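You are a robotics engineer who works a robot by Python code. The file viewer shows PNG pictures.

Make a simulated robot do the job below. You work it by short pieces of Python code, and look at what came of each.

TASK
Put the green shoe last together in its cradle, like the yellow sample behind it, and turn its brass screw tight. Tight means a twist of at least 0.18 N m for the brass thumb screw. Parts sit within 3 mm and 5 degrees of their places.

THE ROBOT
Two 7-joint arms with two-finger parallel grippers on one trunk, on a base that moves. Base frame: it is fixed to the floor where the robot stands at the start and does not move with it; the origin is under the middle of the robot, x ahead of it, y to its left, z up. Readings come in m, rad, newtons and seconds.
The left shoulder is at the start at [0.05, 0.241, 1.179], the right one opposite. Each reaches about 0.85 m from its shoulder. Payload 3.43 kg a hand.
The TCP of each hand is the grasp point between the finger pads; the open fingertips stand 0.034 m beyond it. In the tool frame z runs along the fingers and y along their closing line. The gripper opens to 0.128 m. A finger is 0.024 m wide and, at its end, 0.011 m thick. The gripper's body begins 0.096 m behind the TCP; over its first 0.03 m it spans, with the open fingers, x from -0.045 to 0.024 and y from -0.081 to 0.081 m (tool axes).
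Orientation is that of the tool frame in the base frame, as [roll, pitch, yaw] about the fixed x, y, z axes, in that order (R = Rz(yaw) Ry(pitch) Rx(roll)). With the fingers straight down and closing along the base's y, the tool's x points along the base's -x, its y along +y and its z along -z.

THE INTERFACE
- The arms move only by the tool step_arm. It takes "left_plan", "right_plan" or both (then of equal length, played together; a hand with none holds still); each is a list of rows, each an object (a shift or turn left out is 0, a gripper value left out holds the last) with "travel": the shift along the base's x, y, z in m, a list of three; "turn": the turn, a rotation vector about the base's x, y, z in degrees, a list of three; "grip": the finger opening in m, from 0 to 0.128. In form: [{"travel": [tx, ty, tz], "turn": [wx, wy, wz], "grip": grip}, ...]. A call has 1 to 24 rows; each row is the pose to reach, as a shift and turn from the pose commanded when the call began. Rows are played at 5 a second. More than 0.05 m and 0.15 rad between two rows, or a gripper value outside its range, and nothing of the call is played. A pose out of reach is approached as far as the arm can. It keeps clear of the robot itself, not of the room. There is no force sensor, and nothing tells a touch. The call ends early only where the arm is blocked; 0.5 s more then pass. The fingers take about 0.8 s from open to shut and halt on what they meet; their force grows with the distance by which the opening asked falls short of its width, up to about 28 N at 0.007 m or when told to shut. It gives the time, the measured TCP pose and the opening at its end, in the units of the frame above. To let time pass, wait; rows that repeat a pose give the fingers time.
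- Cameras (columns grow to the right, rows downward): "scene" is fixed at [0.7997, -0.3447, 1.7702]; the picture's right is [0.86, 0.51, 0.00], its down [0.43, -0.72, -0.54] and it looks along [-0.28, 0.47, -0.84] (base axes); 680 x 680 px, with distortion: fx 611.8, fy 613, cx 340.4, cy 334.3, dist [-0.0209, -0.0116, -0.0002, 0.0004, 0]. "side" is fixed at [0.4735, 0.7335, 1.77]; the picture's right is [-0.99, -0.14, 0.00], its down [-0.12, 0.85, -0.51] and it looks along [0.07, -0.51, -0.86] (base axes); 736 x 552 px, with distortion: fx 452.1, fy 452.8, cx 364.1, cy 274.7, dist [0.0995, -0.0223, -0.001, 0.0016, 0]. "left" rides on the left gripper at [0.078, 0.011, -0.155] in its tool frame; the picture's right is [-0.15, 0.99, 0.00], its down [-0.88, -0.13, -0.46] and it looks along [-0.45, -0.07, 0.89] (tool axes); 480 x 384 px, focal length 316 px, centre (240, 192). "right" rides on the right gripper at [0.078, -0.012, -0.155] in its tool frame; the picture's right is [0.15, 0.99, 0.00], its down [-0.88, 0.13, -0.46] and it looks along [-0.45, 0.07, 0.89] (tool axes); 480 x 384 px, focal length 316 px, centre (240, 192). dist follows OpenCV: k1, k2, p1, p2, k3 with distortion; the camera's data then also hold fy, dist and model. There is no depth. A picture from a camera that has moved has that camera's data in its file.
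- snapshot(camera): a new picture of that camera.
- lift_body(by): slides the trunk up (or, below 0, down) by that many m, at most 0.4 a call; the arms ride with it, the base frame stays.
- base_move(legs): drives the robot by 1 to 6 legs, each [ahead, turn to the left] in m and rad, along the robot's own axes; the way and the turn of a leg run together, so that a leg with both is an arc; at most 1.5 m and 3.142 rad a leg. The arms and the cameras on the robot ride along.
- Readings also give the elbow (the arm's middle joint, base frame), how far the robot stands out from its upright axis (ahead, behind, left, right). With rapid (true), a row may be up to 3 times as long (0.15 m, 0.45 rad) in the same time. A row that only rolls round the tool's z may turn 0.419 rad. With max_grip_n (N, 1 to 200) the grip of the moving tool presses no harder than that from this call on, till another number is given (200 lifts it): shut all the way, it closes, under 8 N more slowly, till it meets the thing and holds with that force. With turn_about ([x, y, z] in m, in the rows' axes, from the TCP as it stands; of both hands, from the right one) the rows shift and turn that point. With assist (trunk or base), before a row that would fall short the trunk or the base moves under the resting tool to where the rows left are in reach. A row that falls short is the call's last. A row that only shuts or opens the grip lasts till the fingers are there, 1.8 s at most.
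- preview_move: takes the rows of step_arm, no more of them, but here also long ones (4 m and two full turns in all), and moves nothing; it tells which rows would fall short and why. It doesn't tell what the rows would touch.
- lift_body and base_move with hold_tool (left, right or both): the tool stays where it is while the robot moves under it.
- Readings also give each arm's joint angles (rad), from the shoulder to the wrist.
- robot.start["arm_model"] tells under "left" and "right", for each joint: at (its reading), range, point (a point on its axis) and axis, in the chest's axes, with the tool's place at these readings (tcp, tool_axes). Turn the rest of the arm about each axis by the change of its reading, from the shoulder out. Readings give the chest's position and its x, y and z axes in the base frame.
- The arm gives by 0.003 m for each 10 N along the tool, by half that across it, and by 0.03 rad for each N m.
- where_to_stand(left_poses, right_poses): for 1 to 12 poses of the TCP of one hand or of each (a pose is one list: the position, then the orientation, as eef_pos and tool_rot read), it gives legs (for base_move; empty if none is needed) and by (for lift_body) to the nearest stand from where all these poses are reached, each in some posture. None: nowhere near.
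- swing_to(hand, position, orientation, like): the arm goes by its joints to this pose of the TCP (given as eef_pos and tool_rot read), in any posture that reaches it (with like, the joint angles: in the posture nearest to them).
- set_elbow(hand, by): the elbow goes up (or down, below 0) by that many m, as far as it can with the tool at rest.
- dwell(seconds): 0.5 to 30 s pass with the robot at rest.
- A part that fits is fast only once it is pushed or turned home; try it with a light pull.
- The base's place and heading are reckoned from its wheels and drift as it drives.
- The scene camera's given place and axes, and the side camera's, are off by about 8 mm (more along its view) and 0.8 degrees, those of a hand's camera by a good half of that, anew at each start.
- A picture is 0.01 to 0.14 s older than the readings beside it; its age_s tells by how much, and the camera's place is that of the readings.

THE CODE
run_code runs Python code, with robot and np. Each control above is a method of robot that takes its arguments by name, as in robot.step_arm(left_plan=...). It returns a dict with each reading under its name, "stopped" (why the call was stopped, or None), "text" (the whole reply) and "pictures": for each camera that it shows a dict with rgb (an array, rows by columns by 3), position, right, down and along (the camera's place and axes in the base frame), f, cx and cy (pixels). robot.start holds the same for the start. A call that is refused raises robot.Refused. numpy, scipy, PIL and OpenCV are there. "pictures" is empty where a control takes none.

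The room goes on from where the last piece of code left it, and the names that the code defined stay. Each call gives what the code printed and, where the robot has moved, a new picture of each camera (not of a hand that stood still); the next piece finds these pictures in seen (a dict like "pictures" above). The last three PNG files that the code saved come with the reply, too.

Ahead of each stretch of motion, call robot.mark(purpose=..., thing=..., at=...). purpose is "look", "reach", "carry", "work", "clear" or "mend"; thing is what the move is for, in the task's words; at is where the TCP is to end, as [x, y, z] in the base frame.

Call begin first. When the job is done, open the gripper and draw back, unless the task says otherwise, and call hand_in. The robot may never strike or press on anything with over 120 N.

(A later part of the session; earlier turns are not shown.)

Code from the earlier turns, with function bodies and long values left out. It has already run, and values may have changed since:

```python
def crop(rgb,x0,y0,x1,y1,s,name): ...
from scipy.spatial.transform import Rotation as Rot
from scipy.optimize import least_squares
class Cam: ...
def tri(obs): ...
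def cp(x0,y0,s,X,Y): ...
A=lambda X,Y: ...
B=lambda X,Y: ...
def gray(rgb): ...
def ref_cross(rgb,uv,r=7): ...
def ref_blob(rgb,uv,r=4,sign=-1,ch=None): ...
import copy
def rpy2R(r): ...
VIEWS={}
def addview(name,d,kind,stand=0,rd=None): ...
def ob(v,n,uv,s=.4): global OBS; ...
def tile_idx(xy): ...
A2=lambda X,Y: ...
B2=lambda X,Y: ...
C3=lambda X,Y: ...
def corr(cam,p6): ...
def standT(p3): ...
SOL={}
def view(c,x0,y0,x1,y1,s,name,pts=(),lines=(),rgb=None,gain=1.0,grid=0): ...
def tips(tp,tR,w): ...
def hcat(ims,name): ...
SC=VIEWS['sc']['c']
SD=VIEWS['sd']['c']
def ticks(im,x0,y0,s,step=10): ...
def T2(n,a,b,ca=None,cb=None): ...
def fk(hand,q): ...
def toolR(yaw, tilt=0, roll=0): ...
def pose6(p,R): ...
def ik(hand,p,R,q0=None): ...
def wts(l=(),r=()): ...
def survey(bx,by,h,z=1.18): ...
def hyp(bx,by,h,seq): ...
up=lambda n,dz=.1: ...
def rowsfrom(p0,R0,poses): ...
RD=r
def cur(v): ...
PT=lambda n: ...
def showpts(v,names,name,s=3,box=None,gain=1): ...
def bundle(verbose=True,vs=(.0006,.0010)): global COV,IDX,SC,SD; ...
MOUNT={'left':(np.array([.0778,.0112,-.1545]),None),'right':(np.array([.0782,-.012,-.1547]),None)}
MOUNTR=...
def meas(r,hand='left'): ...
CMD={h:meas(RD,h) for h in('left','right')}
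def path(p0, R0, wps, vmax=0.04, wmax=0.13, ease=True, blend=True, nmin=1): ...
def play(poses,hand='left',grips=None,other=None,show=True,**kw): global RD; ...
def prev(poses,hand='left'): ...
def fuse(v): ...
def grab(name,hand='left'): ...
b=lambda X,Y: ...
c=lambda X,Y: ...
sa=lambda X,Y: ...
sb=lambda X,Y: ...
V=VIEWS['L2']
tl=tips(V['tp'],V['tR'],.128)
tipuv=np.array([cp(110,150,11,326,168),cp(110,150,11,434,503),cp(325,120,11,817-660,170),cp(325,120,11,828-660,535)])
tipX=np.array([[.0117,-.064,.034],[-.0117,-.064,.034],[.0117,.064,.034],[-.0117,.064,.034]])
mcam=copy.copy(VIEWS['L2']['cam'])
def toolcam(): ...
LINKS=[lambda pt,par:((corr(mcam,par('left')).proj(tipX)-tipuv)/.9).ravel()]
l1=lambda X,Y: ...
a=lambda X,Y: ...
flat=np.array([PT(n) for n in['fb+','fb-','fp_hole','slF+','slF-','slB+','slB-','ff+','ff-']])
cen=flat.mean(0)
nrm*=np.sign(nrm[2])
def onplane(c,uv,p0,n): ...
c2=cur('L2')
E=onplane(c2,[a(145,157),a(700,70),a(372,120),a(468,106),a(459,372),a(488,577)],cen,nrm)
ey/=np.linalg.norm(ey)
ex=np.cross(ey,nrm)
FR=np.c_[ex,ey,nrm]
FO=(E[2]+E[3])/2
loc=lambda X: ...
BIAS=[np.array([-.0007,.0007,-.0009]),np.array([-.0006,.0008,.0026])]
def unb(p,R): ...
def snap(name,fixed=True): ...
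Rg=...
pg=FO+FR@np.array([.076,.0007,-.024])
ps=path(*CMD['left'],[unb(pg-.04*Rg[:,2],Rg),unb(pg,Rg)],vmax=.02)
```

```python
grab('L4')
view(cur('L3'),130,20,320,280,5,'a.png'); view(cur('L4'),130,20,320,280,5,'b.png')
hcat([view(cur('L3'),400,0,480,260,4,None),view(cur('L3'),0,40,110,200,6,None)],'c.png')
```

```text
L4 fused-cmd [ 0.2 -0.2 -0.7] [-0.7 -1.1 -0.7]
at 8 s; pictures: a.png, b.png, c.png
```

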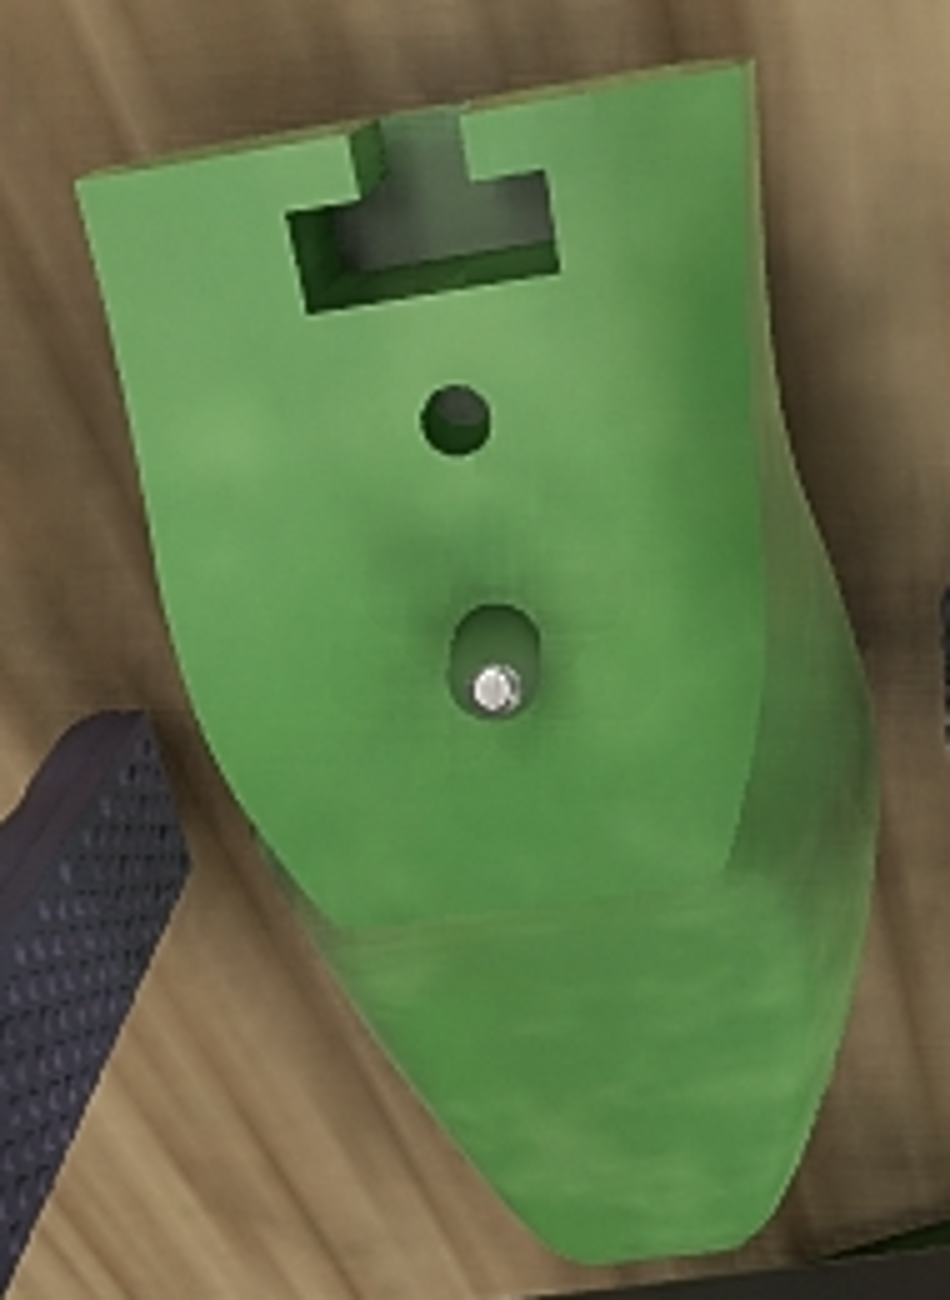

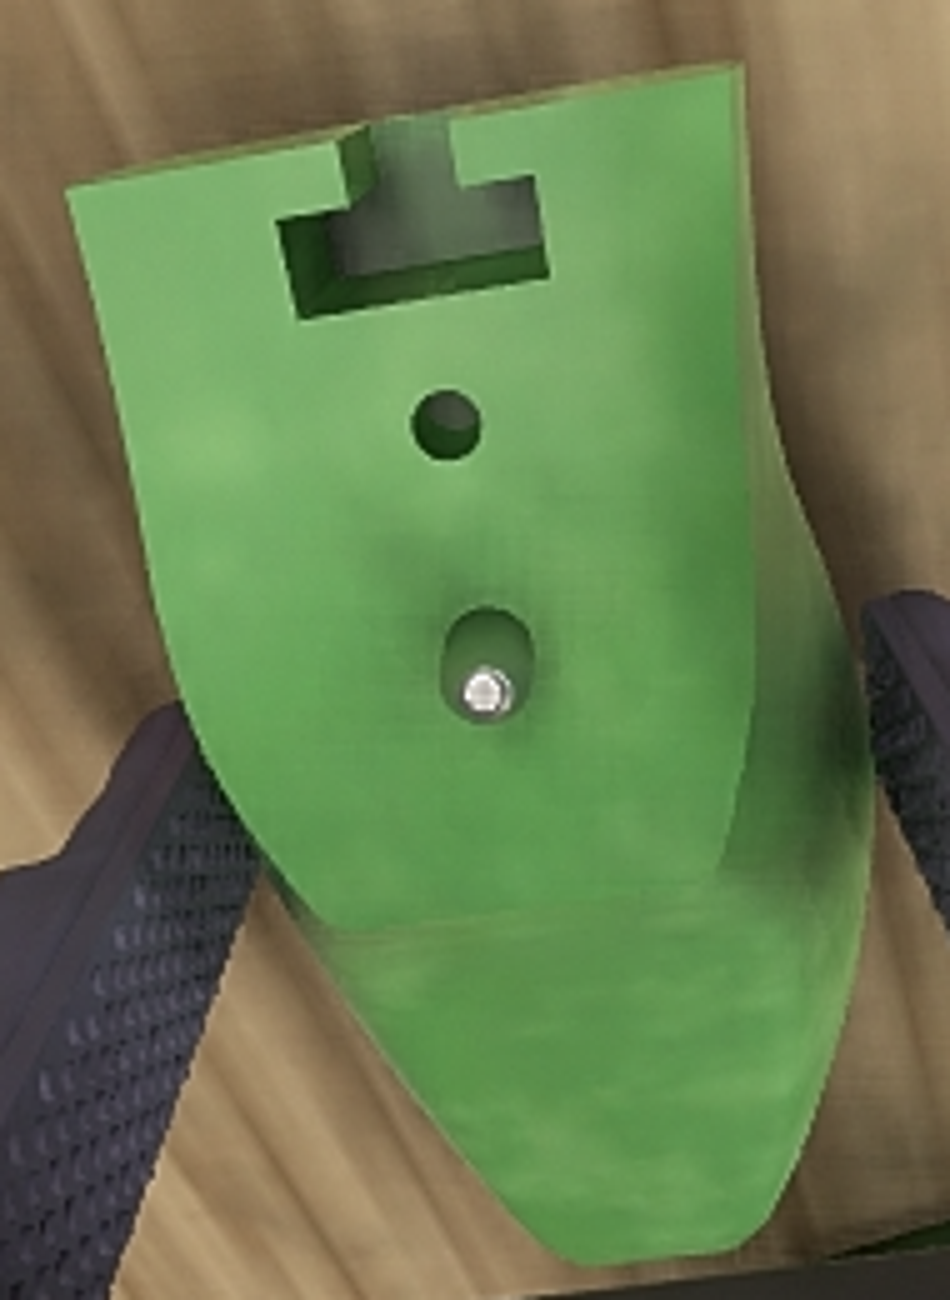

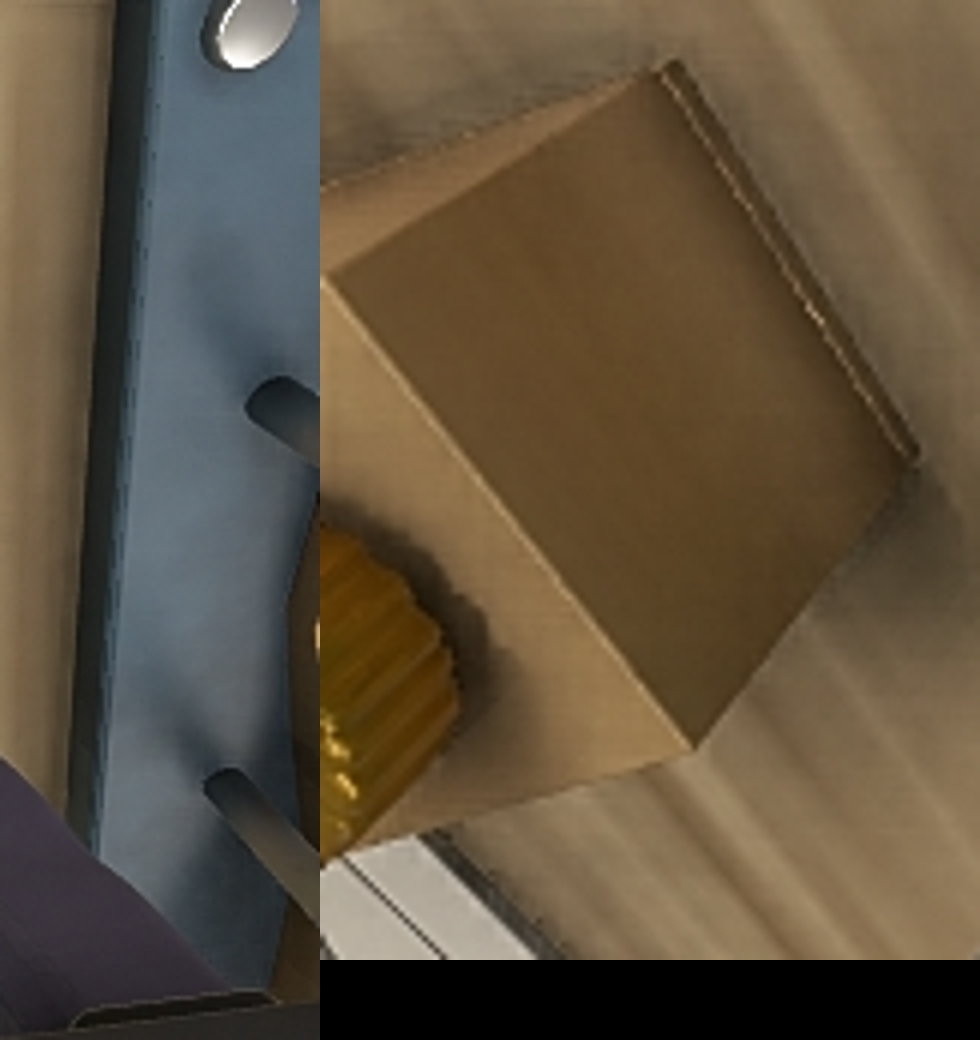

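```python
a3=lambda X,Y:cp(130,20,5,X,Y)
for n,uv in {'fb+':(75,182),'fb-':(746,68),'slF+':(307,315),'slF-':(562,272),'slB+':(285,212),'slB-':(546,169),'dowel':(492,689),'fp_hole':(456,420)}.items(): ob('L3',n,a3(*uv),.3)
for n,(u3,u2) in {'nkB+':((347,136),(372,120)),'nkB-':((461,114),(468,106)),'nkF+':((358,199),(381,177)),'nkF-':((471,181),(471,162))}.items(): ob('L3',n,a3(*u3),.4); ob('L2',n,a(*u2),.4)
c3=lambda X,Y:cp(0,40,6,X-320,Y); c=lambda X,Y:cp(35,30,9,X,Y)
ob('L3','blk--',c3(326,276),.4); ob('L3','blk-+',c3(694,749),.4); ob('L2','blk-+',c(783,708),.35); ob('L3','blk-b',c3(677,59),.5)
ob('L3','scr+-',cp(400,0,4,254,22),.8)
FLAT=['fb+','fb-','fp_hole','slF+','slF-','slB+','slB-','ff+','ff-','nkB+','nkB-','nkF+','nkF-']
def planar(pt,par):
    X=np.array([pt(n) for n in FLAT]); Ai=np.c_[X[:,:2]-X[:,:2].mean(0),np.ones(len(X))]
    return (X[:,2]-Ai@np.linalg.lstsq(Ai,X[:,2],rcond=None)[0])/.0001
LINKS=LINKS[:1]+[planar]
pts=bundle()
flat=np.array([PT(n) for n in FLAT]); cen=flat.mean(0); nrm=np.linalg.svd(flat-cen)[2][2]; nrm*=np.sign(nrm[2])
ey=PT('fb-')-PT('fb+'); ey-=nrm*(ey@nrm); ey/=np.linalg.norm(ey); ex=np.cross(ey,nrm); FR=np.c_[ex,ey,nrm]
FO=PT('fp_hole')-ex*((PT('fp_hole')-PT('fb+'))@ex)
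print(FO,'yaw',np.degrees(np.arctan2(ex[1],ex[0])),'pitch',np.degrees(np.arcsin(ex[2])),'roll',np.degrees(np.arcsin(ey[2])))
FM={n:loc(PT(n))[0] for n in FLAT+['dowel']}
for n in FM: print(n,np.round(FM[n]*1e3,2))
c3_=cur('L3')
def depth_below(c,uv,Xl,O,R):
    zs=np.linspace(-.06,.02,801); q=c.proj(O+(np.array(Xl)*[1,1,0]+zs[:,None]*[0,0,1])@R.T); e=np.linalg.norm(q-uv,axis=1); return zs[e.argmin()],e.min()
print('slot floor',depth_below(c3_,a3(352,270),FM['slF+'],FO,FR),depth_below(c3_,a3(384,175),FM['nkF+'],FO,FR),depth_below(c3_,a3(377,119),FM['nkB+'],FO,FR))
print('L1 slot floor',depth_below(cur('L1'),l1(143,572),FM['nkB-'],FO,FR))
print('dowel base',loc(onplane(c3_,[a3(450,655),a3(541,645),a3(492,603)],cen,nrm))*1e3)
def pnp(c,model,obs,O0,R0,prior=None):
    ns=list(obs); X=np.array([model[n] for n in ns]); U=np.array([obs[n] for n in ns])
    def f(x):
        R=R0@Rot.from_rotvec(x[3:]).as_matrix(); r=((c.proj(O0+x[:3]+X@R.T)-U)/.3).ravel()
        return r if prior is None else np.r_[r,x/np.array(prior)]
    s=least_squares(f,np.zeros(6),x_scale=1e-3); x=s.x
    print('pnp rms px',np.sqrt(np.mean(s.fun[:2*len(ns)]**2))*.3,'sd',np.round(np.sqrt(np.diag(np.linalg.inv(s.jac.T@s.jac)))*1e3,1))
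    return O0+x[:3],R0@Rot.from_rotvec(x[3:]).as_matrix()
o4={n:a3(*uv) for n,uv in {'fb+':(66,190),'fb-':(735,70),'slF+':(297,321),'slF-':(551,277),'slB+':(275,219),'slB-':(535,174),'dowel':(483,691),'fp_hole':(447,425),'nkB+':(337,142),'nkB-':(449,119),'nkF+':(348,206),'nkF-':(460,186)}.items()}
V3=VIEWS['L3']; Oh=V3['tR'].T@(FO-V3['tp']); Rh=V3['tR'].T@FR
print('before',Oh,Rot.from_matrix(Rh@np.diag([-1,1,-1])).as_rotvec(degrees=True))
Oh,Rh=pnp(toolcam(),FM,o4,Oh,Rh,[.003]*3+[.03]*3)
print('after',Oh,Rot.from_matrix(Rh@np.diag([-1,1,-1])).as_rotvec(degrees=True))
```

```text
scene [3.6 7.  3.1] [-0.44  0.97  0.53] +- [2.2 1.1 1.9] [0.02 0.08 0.13]
side [ 2.9  3.5 12.8] [-0.04 -0.35 -0.17] +- [1.5 1.5 1.5] [0.06 0.09 0.12]
left [ 0.5 -0.3 -2. ] [-0.24 -0.04  0.4 ] +- [0.4 0.4 0.8] [0.08 0.09 0.12]
right [ 2.9  3.6 -2.9] [-0.43 -0.31 -0.23] +- [1.1 1.1 1.2] [0.09 0.09 0.13]
stand [-0.0017  0.0003  0.0018] cost 49.85147217056873 192
   L0 [ 0.2 -0.2 -0.   0.2  0.1  0.6]
   R0 [-0.3  0.2 -0.1 -0.4 -0.3 -0.6]
   L1 [ 0.   0.3  0.  -0.3 -0.1 -0.2]
   R1 [ 0.4 -0.1  0.1  0.2  0.1  0.5]
   L2 [-0.1 -0.  -0.4  0.2  0.5 -0.5]
   L3 [ 0.2 -0.2  0.1 -0.1 -0.3  0.2]
[0.6986 0.3292 0.873 ] yaw 76.89713327825592 pitch 10.821598407612827 roll -0.4754459481416592
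fb+ [ -0.   -25.77   0.01]
fb- [-0.   26.14  0.02]
fp_hole [22.35  0.   -0.  ]
slF+ [ 12.31 -10.25   0.02]
slF- [12.21 10.35  0.01]
slB+ [  4.63 -10.22   0.01]
slB- [ 4.63 10.33  0.01]
ff+ [ 68.06 -20.5    0.02]
ff- [68.49 17.65  0.01]
nkB+ [-0.01 -4.36  0.01]
nkB- [-0.12  4.53  0.01]
nkF+ [ 4.55 -4.43  0.01]
nkF- [4.57 4.36 0.01]
dowel [42.22  0.   10.11]
slot floor (np.float64(-0.029799999999999997), np.float64(1.0425891333954915)) (np.float64(-0.022999999999999993), np.float64(0.25527621371108844)) (np.float64(-0.0249), np.float64(0.18435518970882328))
L1 slot floor (np.float64(-0.006699999999999998), np.float64(2.497876602940006))
dowel base [[42.3497 -4.149   0.0119]
 [42.6592  3.9542  0.0119]
 [38.2014  0.3301  0.0119]]
before [ 0.0754  0.0004 -0.0237] [0.0408 0.2662 0.1205]
pnp rms px 0.14825759135673855 sd [ 0.   0.   0.4 12.6 19.   2.4]
after [ 0.0749 -0.0007 -0.0238] [-0.9541  0.6952 -0.3266]
at 8 s; pictures: none, as the robot has not moved
```

```python
def cradle():
    S=np.array([PT(n) for n in['scr+-','scr--','scr++','scr-+']]); o=S.mean(0); u=(S[0]+S[1]-S[2]-S[3]); u[2]=0; u/=np.linalg.norm(u); o[2]=0
    return o,np.c_[u,np.cross([0,0,1],u),[0,0,1]]
CO,CR=cradle(); cl=lambda X:(np.atleast_2d(X)-CO)@CR
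print(CO,np.degrees(np.arctan2(CR[1,0],CR[0,0])))
for n in['scr+-','scr--','scr++','scr-+','pin_toe','pin1+','pin1-','pin2+','pin2-']: print(n,np.round(cl(PT(n))[0]*1e3,1))
s8=lambda X,Y:cp(366,160,8,X,Y); b=lambda X,Y:cp(230,0,5,X,Y)
for n,o in {'bed toe+':[(SC,s8(366,792)),(SD,B(700,308)),(cur('L2'),b(1010,123)),(cur('L1'),C3(1186,90))],'bed toe-':[(SC,s8(272,741)),(SD,B(757,321)),(cur('L1'),C3(1176,22))],
            'bed ball+':[(SC,s8(572,658)),(SD,B(614,475)),(cur('L2'),b(860,583))],'bed toe+ bot':[(SC,s8(362,828)),(cur('L2'),b(960,102))],
            'bed heel+':[(SC,s8(828,92)),(SD,B(548,868))],'bed heel-':[(SC,s8(745,55)),(SD,B(612,886))]}.items():
    X,e=tri(o); print(n,np.round(cl(X)[0]*1e3,1),e)
# toe
sa=lambda X,Y:cp(452,245,10,X,Y); sb=lambda X,Y:cp(240,305,10,X-800,Y)
for n,o in {'toe+':[(SC,sa(723,140)),(SD,sb(875,818)),(cur('L2'),a(552,1338)),(cur('L3'),a3(565,1262))],'toe-':[(SC,sa(625,76)),(SD,sb(998,862)),(cur('L2'),a(738,1318)),(cur('L3'),a3(748,1247))]}.items():
    X,e=tri(o); print(n,np.round(loc(X)[0]*1e3,1),e)
for z in(-.05,-.055,-.06,-.065): print(z,loc(onplane(SD,[sb(940,870),sb(935,838)],FO+nrm*z,nrm))*1e3)
```

```text
[0.5485 0.5003 0.    ] -94.96650449911813
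scr+- [130.5  49.9 833.7]
scr-- [130.5 -49.9 833.3]
scr++ [-130.4   49.7  833.7]
scr-+ [-130.5  -49.7  833.6]
pin_toe [118.9   2.9 862.5]
pin1+ [ 78.4  39.6 858.1]
pin1- [ 76.9 -36.6 858.7]
pin2+ [  4.5  37.7 874.7]
pin2- [  3.5 -41.9 874.3]
bed toe+ [113.9  16.3 846.7] [array([ 0.13, -0.25]), array([-0.98,  0.03]), array([ 0.91, -0.09]), array([-1.09, -0.93])]
bed toe- [114.2 -10.6 846.8] [array([-0.02, -0.01]), array([-0.08, -0.01]), array([-0.02, -0.1 ])]
bed ball+ [ 39.9  32.3 836.8] [array([-0.08, -0.34]), array([0.  , 0.01]), array([-0.71, -0.4 ])]
bed toe+ bot [114.6  17.2 833.1] [array([0.1 , 0.17]), array([0.55, 0.07])]
bed heel+ [-115.2    9.8  892.8] [array([0.03, 0.  ]), array([ 0.03, -0.01])]
bed heel- [-115.5  -13.9  892.3] [array([0.19, 0.02]), array([ 0.23, -0.04])]
toe+ [159.2  -9.2 -51.5] [array([0.45, 0.63]), array([-0.22, -0.28]), array([0.55, 0.21]), array([1.91, 0.15])]
toe- [159.5  17.1 -51.4] [array([-1.04, -0.31]), array([-0.96,  0.09]), array([-0.36,  0.09]), array([-0.05, -0.57])]
-0.05 [[164.934    9.6095 -50.    ]
 [159.3468   5.1977 -50.    ]]
-0.055 [[162.9872   7.8654 -55.    ]
 [157.3674   3.4279 -55.    ]]
-0.06 [[161.0404   6.1214 -60.    ]
 [155.388    1.6582 -60.    ]]
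-0.065 [[159.0935   4.3774 -65.    ]
 [153.4086  -0.1116 -65.    ]]
at 8 s; pictures: none, as the robot has not moved
```

```python
def tool_for(O,R,Oh,Rh):
    Rt=R@Rh.T; return O-Rt@Oh,Rt
BIAS=[np.array([0,0,-.0006]),np.zeros(3)]
FOt=CO+CR@np.array([-.0455,0,.904])
pt_,Rt=tool_for(FOt,CR,Oh,Rh); print(pt_,Rot.from_matrix(Rt).as_euler('xyz',degrees=True))
p0,R0_=CMD['left']
wps=[(p0+[0,0,.03],R0_),(p0+[-.005,0,.10],toolR(-100,-6)),(np.array([.68,.42,.985]),toolR(-55,-2)),(np.array([.63,.435,.985]),toolR(0)),(np.array([.575,.455,.975]),toolR(60)),(pt_+[0,0,.075],Rt),unb(pt_+[0,0,.04],Rt)]
ps=path(p0,R0_,wps,vmax=.03,wmax=.14); print(len(ps))
if prev(ps):
    robot.mark(purpose='carry',thing='green shoe last forepart',at=list(map(float,pt_)))
    play(ps)
```

```text
[0.5458 0.4707 0.8811] [-179.0478    0.6979   84.7127]
29
every row is in reach
t 12.2 pos [0.6425 0.4309 0.9837] err mm [ 1.1 -0.7 -1.3] mrad [-3.3  6.2 -1.5] grip 0.0815 stopped None q [0.298, 2.157, -0.677, 1.878, -1.089, 1.154, -0.054] chest [0.2256, -0.0284, 1.1793]
t 15.4 pos [0.5459 0.4688 0.921 ] err mm [ 0.1 -1.9 -0.7] mrad [ 1.7 -5.2 -0.5] grip 0.0816 stopped None q [0.192, 2.372, -1.108, 2.047, -0.881, 0.672, 1.295] chest [0.2253, -0.0289, 1.1797]
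at 15 s; pictures: scene, left, side
```

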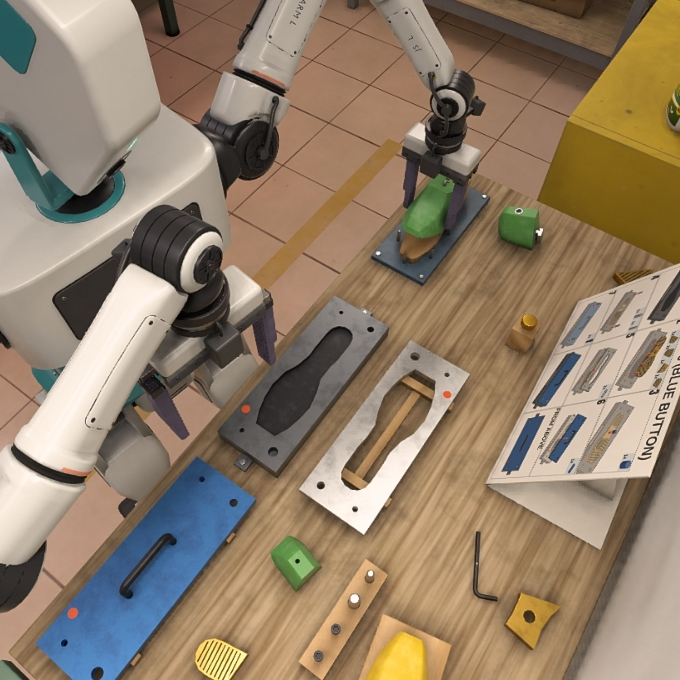

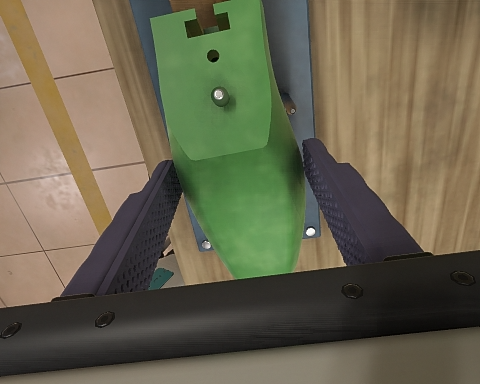

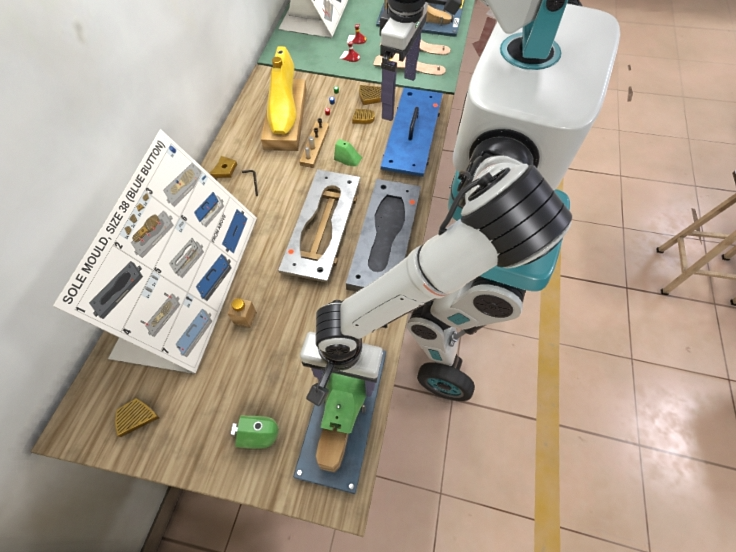

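```python
grab('L5')
view(cur('L5'),135,0,325,280,5,'a.png')
hcat([view(SC,385,150,485,290,7,None,rgb=VIEWS['L5']['scene']),view(SD,300,360,385,480,8,None,rgb=VIEWS['L5']['side'])],'b.png')
```

```text
L5 fused-cmd [ 0.4 -2.2 -0.1] [ 2.9 -5.  -2.3]
at 15 s; pictures: a.png, b.png
```

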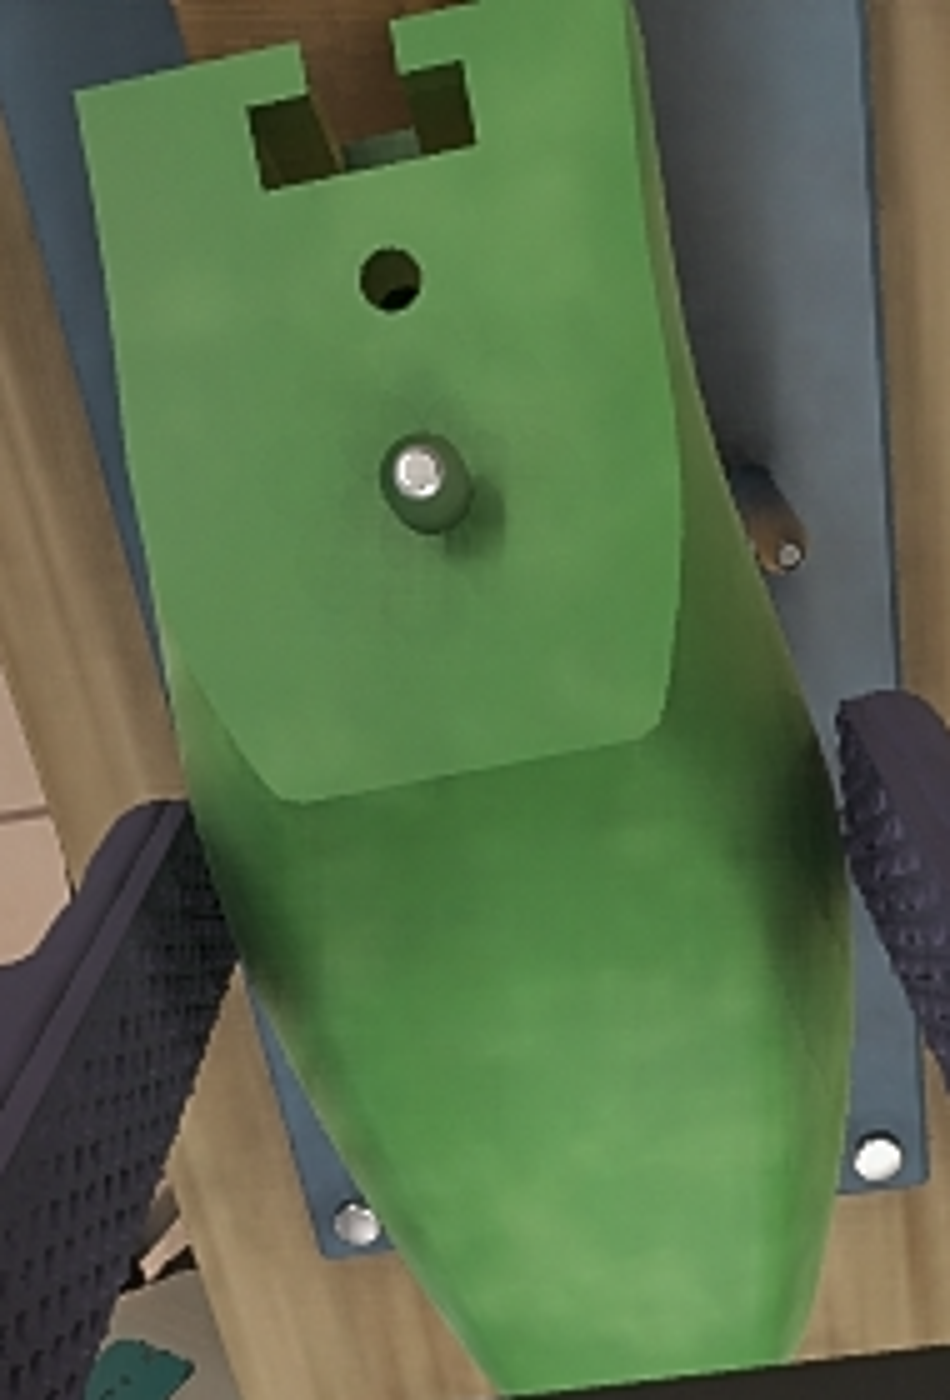

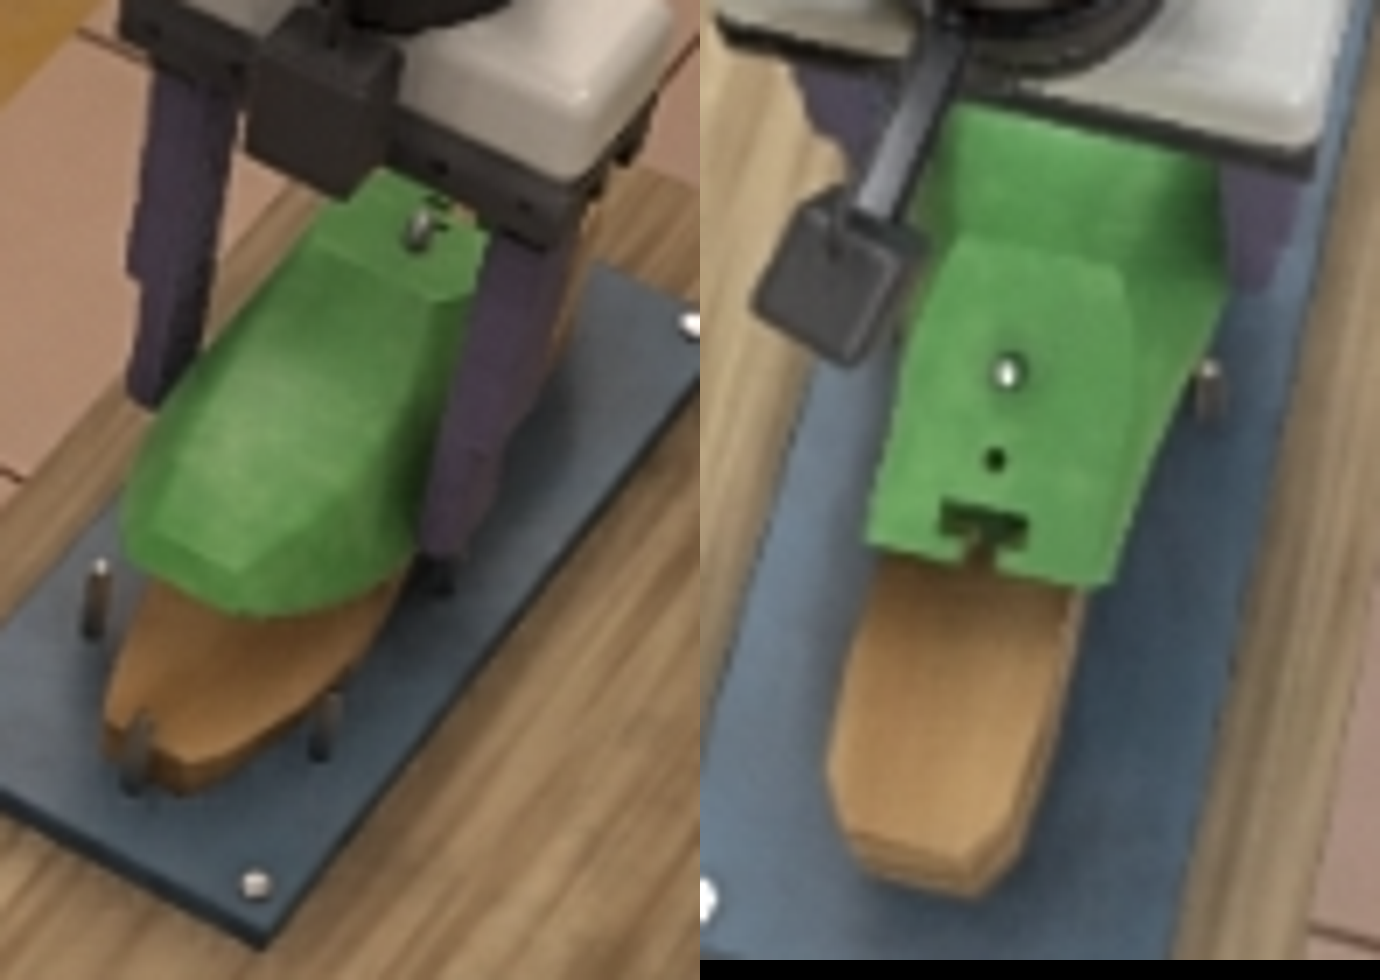

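```python
a5=lambda X,Y:cp(135,0,5,X,Y)
ob('L5','scr+-',a5(877,1157),.4); ob('L5','scr--',a5(356,1222),.4); ob('L5','pin2+',a5(790,554),.3)
pts=bundle()
o5={n:a5(*uv) for n,uv in {'fb+':(74,91),'slF+':(265,192),'slF-':(479,146),'slB+':(246,105),'slB-':(462,60),'dowel':(418,470),'fp_hole':(390,280),'nkB+':(298,43),'nkB-':(390,21),'nkF+':(306,92),'nkF-':(399,74),'ff+':(283,803),'ff-':(660,732)}.items()}
Oh5,Rh5=pnp(toolcam(),FM,o5,Oh,Rh)
print('in hand',Oh5,Rot.from_matrix(Rh5@np.diag([-1,1,-1])).as_rotvec(degrees=True))
dR=Rh5@Rh.T; dt=Oh5-dR@Oh
piv=np.linalg.lstsq((np.eye(3)-dR)[:,[0,2]],dt,rcond=None)[0]; print('pivot in tool x,z',piv,dt,Rot.from_matrix(dR).as_rotvec(degrees=True))
def truetool(v):
    V=VIEWS[v]; c=cur(v); tc=toolcam(); R=c.R@tc.R.T; return c.p-R@tc.p,R
tp,tR=truetool('L5'); Ow=tp+tR@Oh5; Rw=tR@Rh5
CO,CR=cradle()
print('origin in cradle',cl(Ow),Rot.from_matrix(CR.T@Rw).as_euler('xyz',degrees=True),'tcp',cl(tp))
print('side check',SD.proj([Ow+Rw@FM[n] for n in('fp_hole','dowel','fb+','fb-')]),[cp(300,360,8,X-700,Y) for X,Y in[(995,459),(1008,372),(1110,585),(866,542)]])
for n in['scr+-','scr--','scr++','scr-+','pin_toe','pin1+','pin1-','pin2+','pin2-']: print(n,np.round(cl(PT(n))[0]*1e3,1))
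```

```text
scene [3.5 7.3 3. ] [-0.44  0.98  0.54] +- [2.2 1.1 1.9] [0.02 0.08 0.12]
side [ 2.6  3.5 13. ] [-0.04 -0.34 -0.16] +- [1.4 1.4 1.5] [0.06 0.09 0.12]
left [ 0.4 -0.3 -1.9] [-0.25 -0.04  0.41] +- [0.4 0.4 0.7] [0.08 0.08 0.12]
right [ 2.8  3.5 -2.8] [-0.43 -0.31 -0.22] +- [1.1 1.1 1.2] [0.09 0.09 0.12]
stand [-0.0017  0.0005  0.0017] cost 50.724140099187224 195
   L0 [ 0.3 -0.3  0.   0.3  0.   0.6]
   R0 [-0.3  0.2 -0.1 -0.4 -0.3 -0.6]
   L1 [ 0.1  0.3  0.  -0.3 -0.  -0.2]
   R1 [ 0.4 -0.1  0.1  0.2  0.1  0.5]
   L2 [-0.2 -0.  -0.3  0.3  0.4 -0.5]
   L3 [ 0.1 -0.2  0.1 -0.1 -0.3  0.2]
   L5 [-0.2  0.2 -0.1 -0.2 -0.1 -0.1]
pnp rms px 0.3430482943789439 sd [0.  0.1 0.2 7.3 6.4 1.8]
in hand [ 0.0906 -0.0031  0.0131] [  1.0631 -20.5301  -2.3186]
pivot in tool x,z [-0.016   0.0364] [ 0.0122 -0.0002  0.0082] [  1.9349 -21.2472  -1.8317]
origin in cradle [[-0.0583 -0.0025  0.9079]] [ -2.3104 -20.9805   2.4561] tcp [[0.0321 0.     0.9218]]
side check [[336.3389 416.7902]
 [337.431  405.9907]
 [347.9688 432.6044]
 [320.0194 426.8541]] [(336.4375, 416.9375), (338.0625, 406.0625), (350.8125, 432.6875), (320.3125, 427.3125)]
scr+- [130.5  49.8 833.4]
scr-- [130.4 -49.8 833. ]
scr++ [-130.4   49.7  833.7]
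scr-+ [-130.5  -49.7  833.5]
pin_toe [119.    2.9 862.4]
pin1+ [ 78.4  39.6 858. ]
pin1- [ 77.  -36.5 858.6]
pin2+ [  4.8  38.1 875. ]
pin2- [  3.5 -41.9 874.2]
at 15 s; pictures: none, as the robot has not moved
```

```python
p0,R0_=CMD['left']
ps=path(p0,R0_,[(p0+CR@np.array([-.002,.0003,-.026]),R0_)],vmax=.008)
robot.mark(purpose='carry',thing='green shoe last forepart',at=list(map(float,pt_)))
play(ps)
snap('L6')
view(cur('L6'),135,0,325,280,5,'a.png')
hcat([view(SC,385,150,485,290,7,None,rgb=VIEWS['L6']['scene']),view(SD,300,360,385,480,8,None,rgb=VIEWS['L6']['side'])],'b.png')
```

```text
t 16.6 pos [0.5464 0.4715 0.8947] err mm [ 0.1 -1.2 -1. ] mrad [ 2.8 -4.3 -5.5] grip 0.0815 stopped None q [0.143, 2.309, -1.119, 2.025, -0.916, 0.607, 1.314] chest [0.2255, -0.0289, 1.1797]
L6 fused-cmd [ 0.8 -0.9 -0.7] [ 3.7 -5.5 -5.1]
at 17 s; pictures: scene, left, side, a.png, b.png
```

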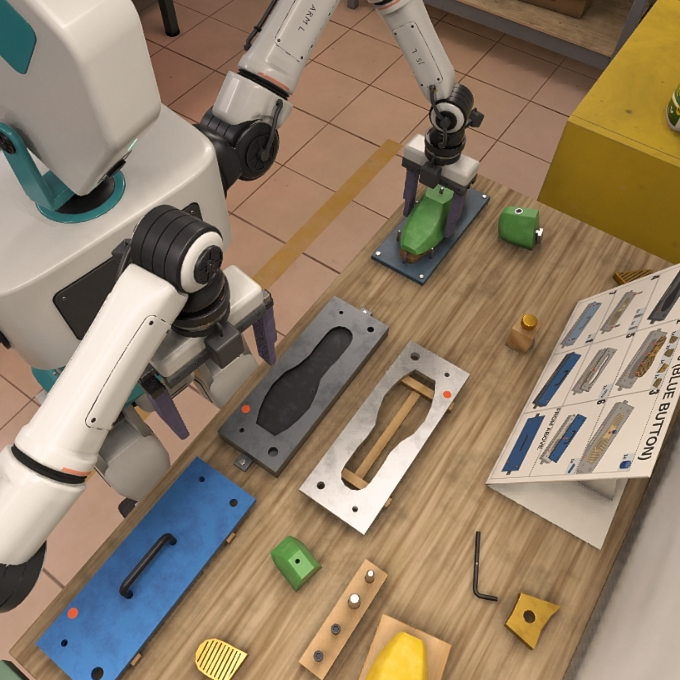

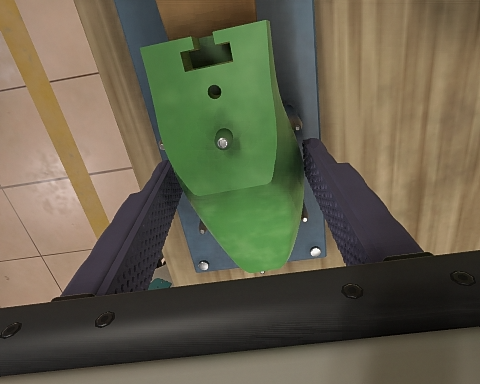

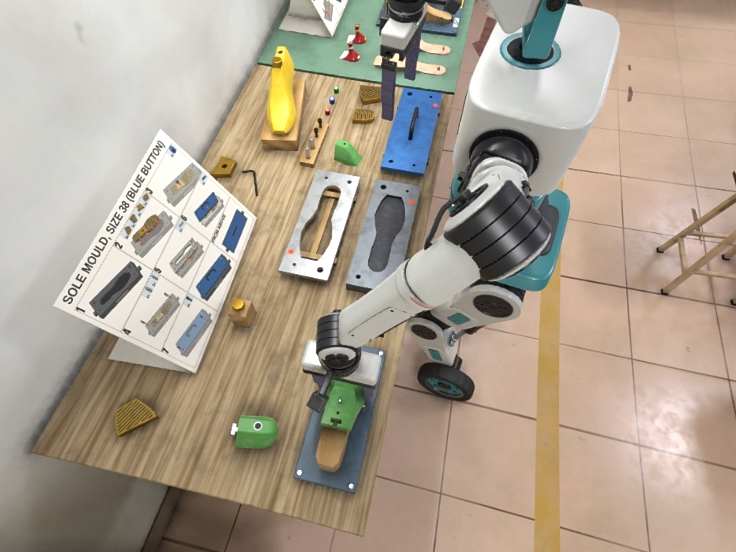

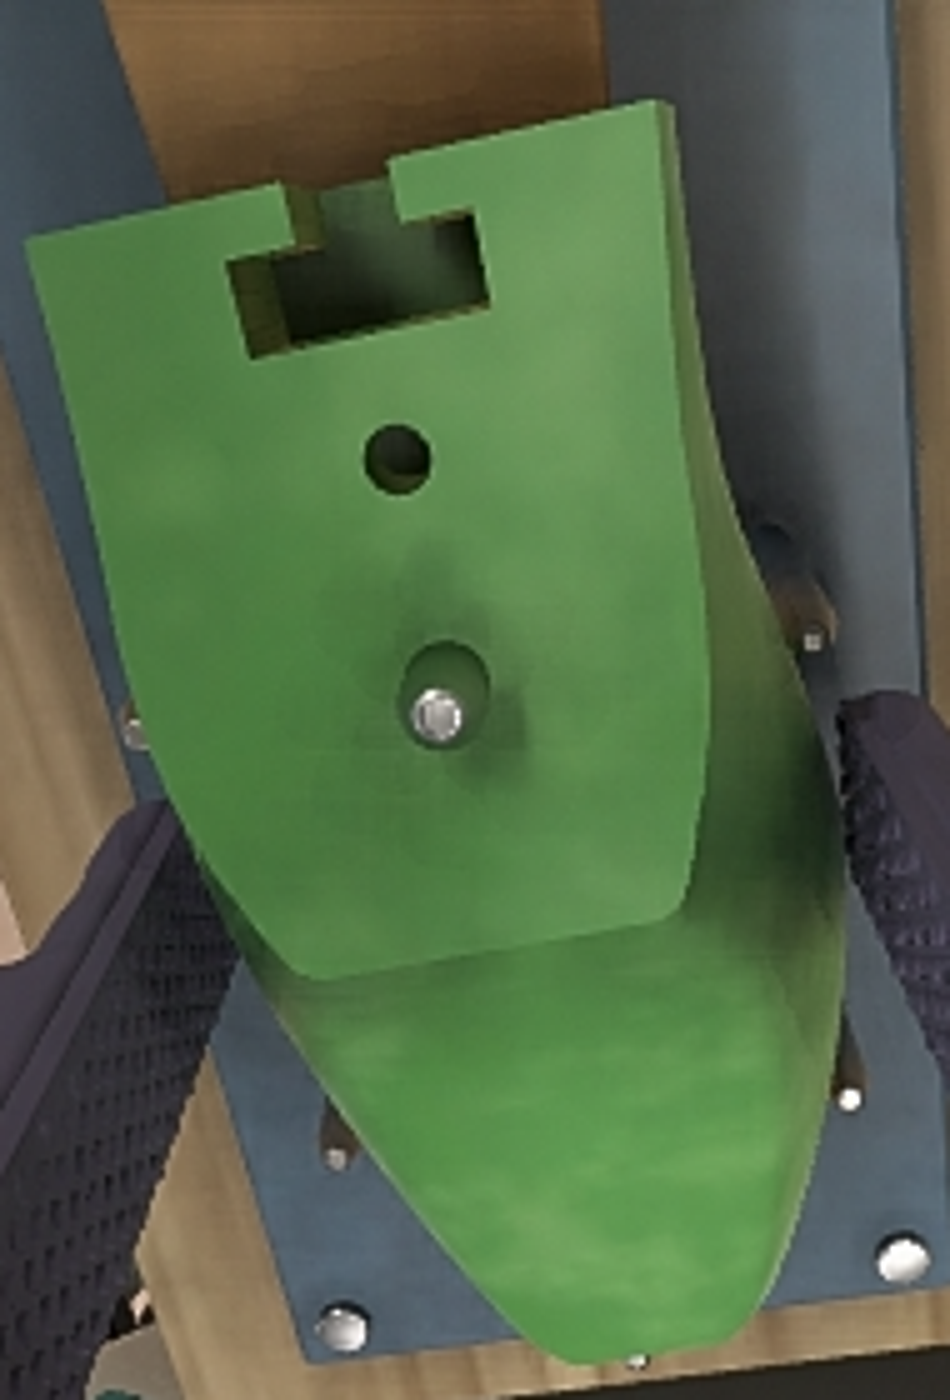

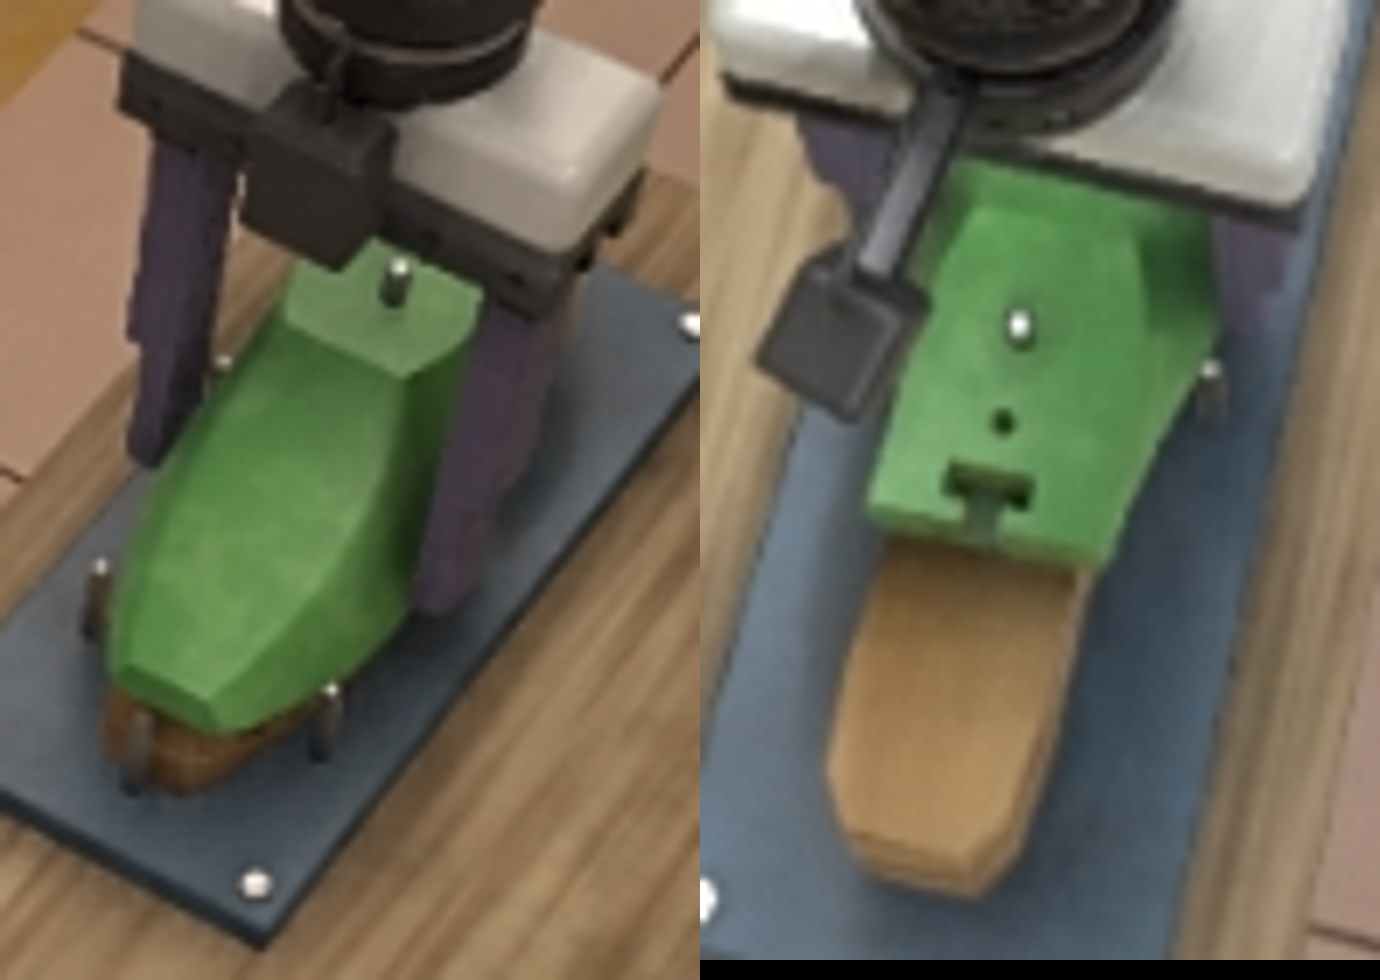

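```python
for n,uv in {'scr+-':(902,1258),'scr--':(343,1328),'pin2+':(813,640),'pin1+':(849,1098),'pin1-':(336,1158)}.items(): ob('L6',n,a5(*uv),.3)
pts=bundle()
o6={n:a5(*uv) for n,uv in {'fb+':(24,240),'fb-':(655,99),'slF+':(250,360),'slF-':(492,305),'slB+':(225,260),'slB-':(476,207),'dowel':(436,716),'fp_hole':(398,459),'nkB+':(281,182),'nkB-':(387,160),'nkF+':(294,246),'nkF-':(402,223),'ff+':(300,980),'ff-':(684,913)}.items()}
def fp_pose(v,o,Oh0=None,Rh0=None,prior=None):
    global CO,CR
    a_,b_=pnp(toolcam(),FM,o,Oh if Oh0 is None else Oh0,Rh if Rh0 is None else Rh0,prior)
    tp,tR=truetool(v); Ow=tp+tR@a_; Rw=tR@b_; CO,CR=cradle()
    print('in hand',a_,Rot.from_matrix(b_@np.diag([-1,1,-1])).as_rotvec(degrees=True))
    print('origin in cradle',cl(Ow),Rot.from_matrix(CR.T@Rw).as_euler('xyz',degrees=True),'tcp',cl(tp))
    print('hinge',cl(Ow+Rw@[.085,0,-.057]),'toe',cl(Ow+Rw@[.160,.004,-.055]),'back bottom',cl(Ow+Rw@[0,0,-.032]))
    return Ow,Rw
Ow,Rw=fp_pose('L6',o6)
s7=lambda X,Y:cp(385,150,7,X,Y)
print('scene check',SC.proj([Ow+Rw@np.array(x) for x in(FM['dowel'],FM['ff+'],FM['ff-'],[.1593,.017,-.0514],[.1593,-.009,-.0514])]),[s7(400,266),s7(287,318),s7(408,376),s7(214,703),s7(130,662)])
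```

```text
scene [3.6 7.5 2.7] [-0.44  0.98  0.53] +- [2.2 1.1 1.9] [0.02 0.08 0.12]
side [ 2.5  3.7 13. ] [-0.03 -0.35 -0.16] +- [1.4 1.4 1.5] [0.06 0.09 0.12]
left [ 0.4 -0.4 -2. ] [-0.27 -0.04  0.41] +- [0.4 0.4 0.7] [0.08 0.08 0.11]
right [ 2.6  3.5 -2.8] [-0.44 -0.31 -0.23] +- [1.1 1.1 1.2] [0.09 0.09 0.12]
stand [-0.0019  0.0005  0.0017] cost 53.13254701308894 200
   L0 [ 0.3 -0.3  0.1  0.4  0.   0.6]
   R0 [-0.3  0.2 -0.1 -0.4 -0.3 -0.6]
   L1 [ 0.1  0.2  0.1 -0.2 -0.  -0.2]
   R1 [ 0.4 -0.1  0.1  0.2  0.1  0.5]
   L2 [-0.2 -0.  -0.3  0.3  0.5 -0.5]
   L3 [ 0.  -0.3  0.2 -0.1 -0.4  0.2]
   L5 [-0.3  0.1  0.2 -0.  -0.  -0.2]
   L6 [ 0.1  0.2 -0.6 -0.3 -0.   0.2]
pnp rms px 0.325152163084976 sd [0.  0.  0.3 7.9 5.9 1.4]
in hand [ 0.0794 -0.0033 -0.0156] [-0.3826 -3.3357 -2.3519]
origin in cradle [[-0.0509 -0.0013  0.9107]] [-0.3658 -3.7905  1.7761] tcp [[0.0286 0.001  0.8957]]
hinge [[0.0377 0.001  0.8595]] toe [[0.1122 0.0074 0.8664]] back bottom [[-0.0488 -0.0015  0.8788]]
scene check [[441.5818 188.0355]
 [425.0859 195.1415]
 [442.5162 203.3423]
 [415.4327 250.2907]
 [403.5629 244.4576]] [(441.7142857142857, 187.57142857142856), (425.57142857142856, 195.0), (442.85714285714283, 203.28571428571428), (415.14285714285717, 250.0), (403.14285714285717, 244.14285714285714)]
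at 17 s; pictures: none, as the robot has not moved
```

```python
p0,R0_=CMD['left']; Rz=lambda d:Rot.from_euler('z',d,degrees=True).as_matrix()
R1_=Rz(-1.7)@R0_
ps=path(p0,R0_,[(p0+CR@np.array([.002,-.0009,-.003]),R1_),(p0+CR@np.array([.0025,-.0009,-.009]),R1_)],vmax=.004,nmin=3)
robot.mark(purpose='carry',thing='green shoe last forepart',at=list(map(float,ps[-1][0])))
play(ps)
snap('L7')
view(cur('L7'),135,0,325,280,5,'a.png')
hcat([view(SC,385,150,485,290,7,None,rgb=VIEWS['L7']['scene']),view(SD,300,360,385,480,8,None,rgb=VIEWS['L7']['side'])],'b.png')
```

```text
t 17.6 pos [0.5457 0.4696 0.8882] err mm [ 0.5 -0.7  1.5] mrad [ 2.8 -3.4 -0.8] grip 0.0815 stopped None q [0.124, 2.293, -1.115, 2.032, -0.937, 0.586, 1.316] chest [0.2252, -0.029, 1.1798]
L7 fused-cmd [ 1.3 -1.4  1.2] [ 4.  -2.4 -0.3]
at 18 s; pictures: scene, left, side, a.png, b.png
```

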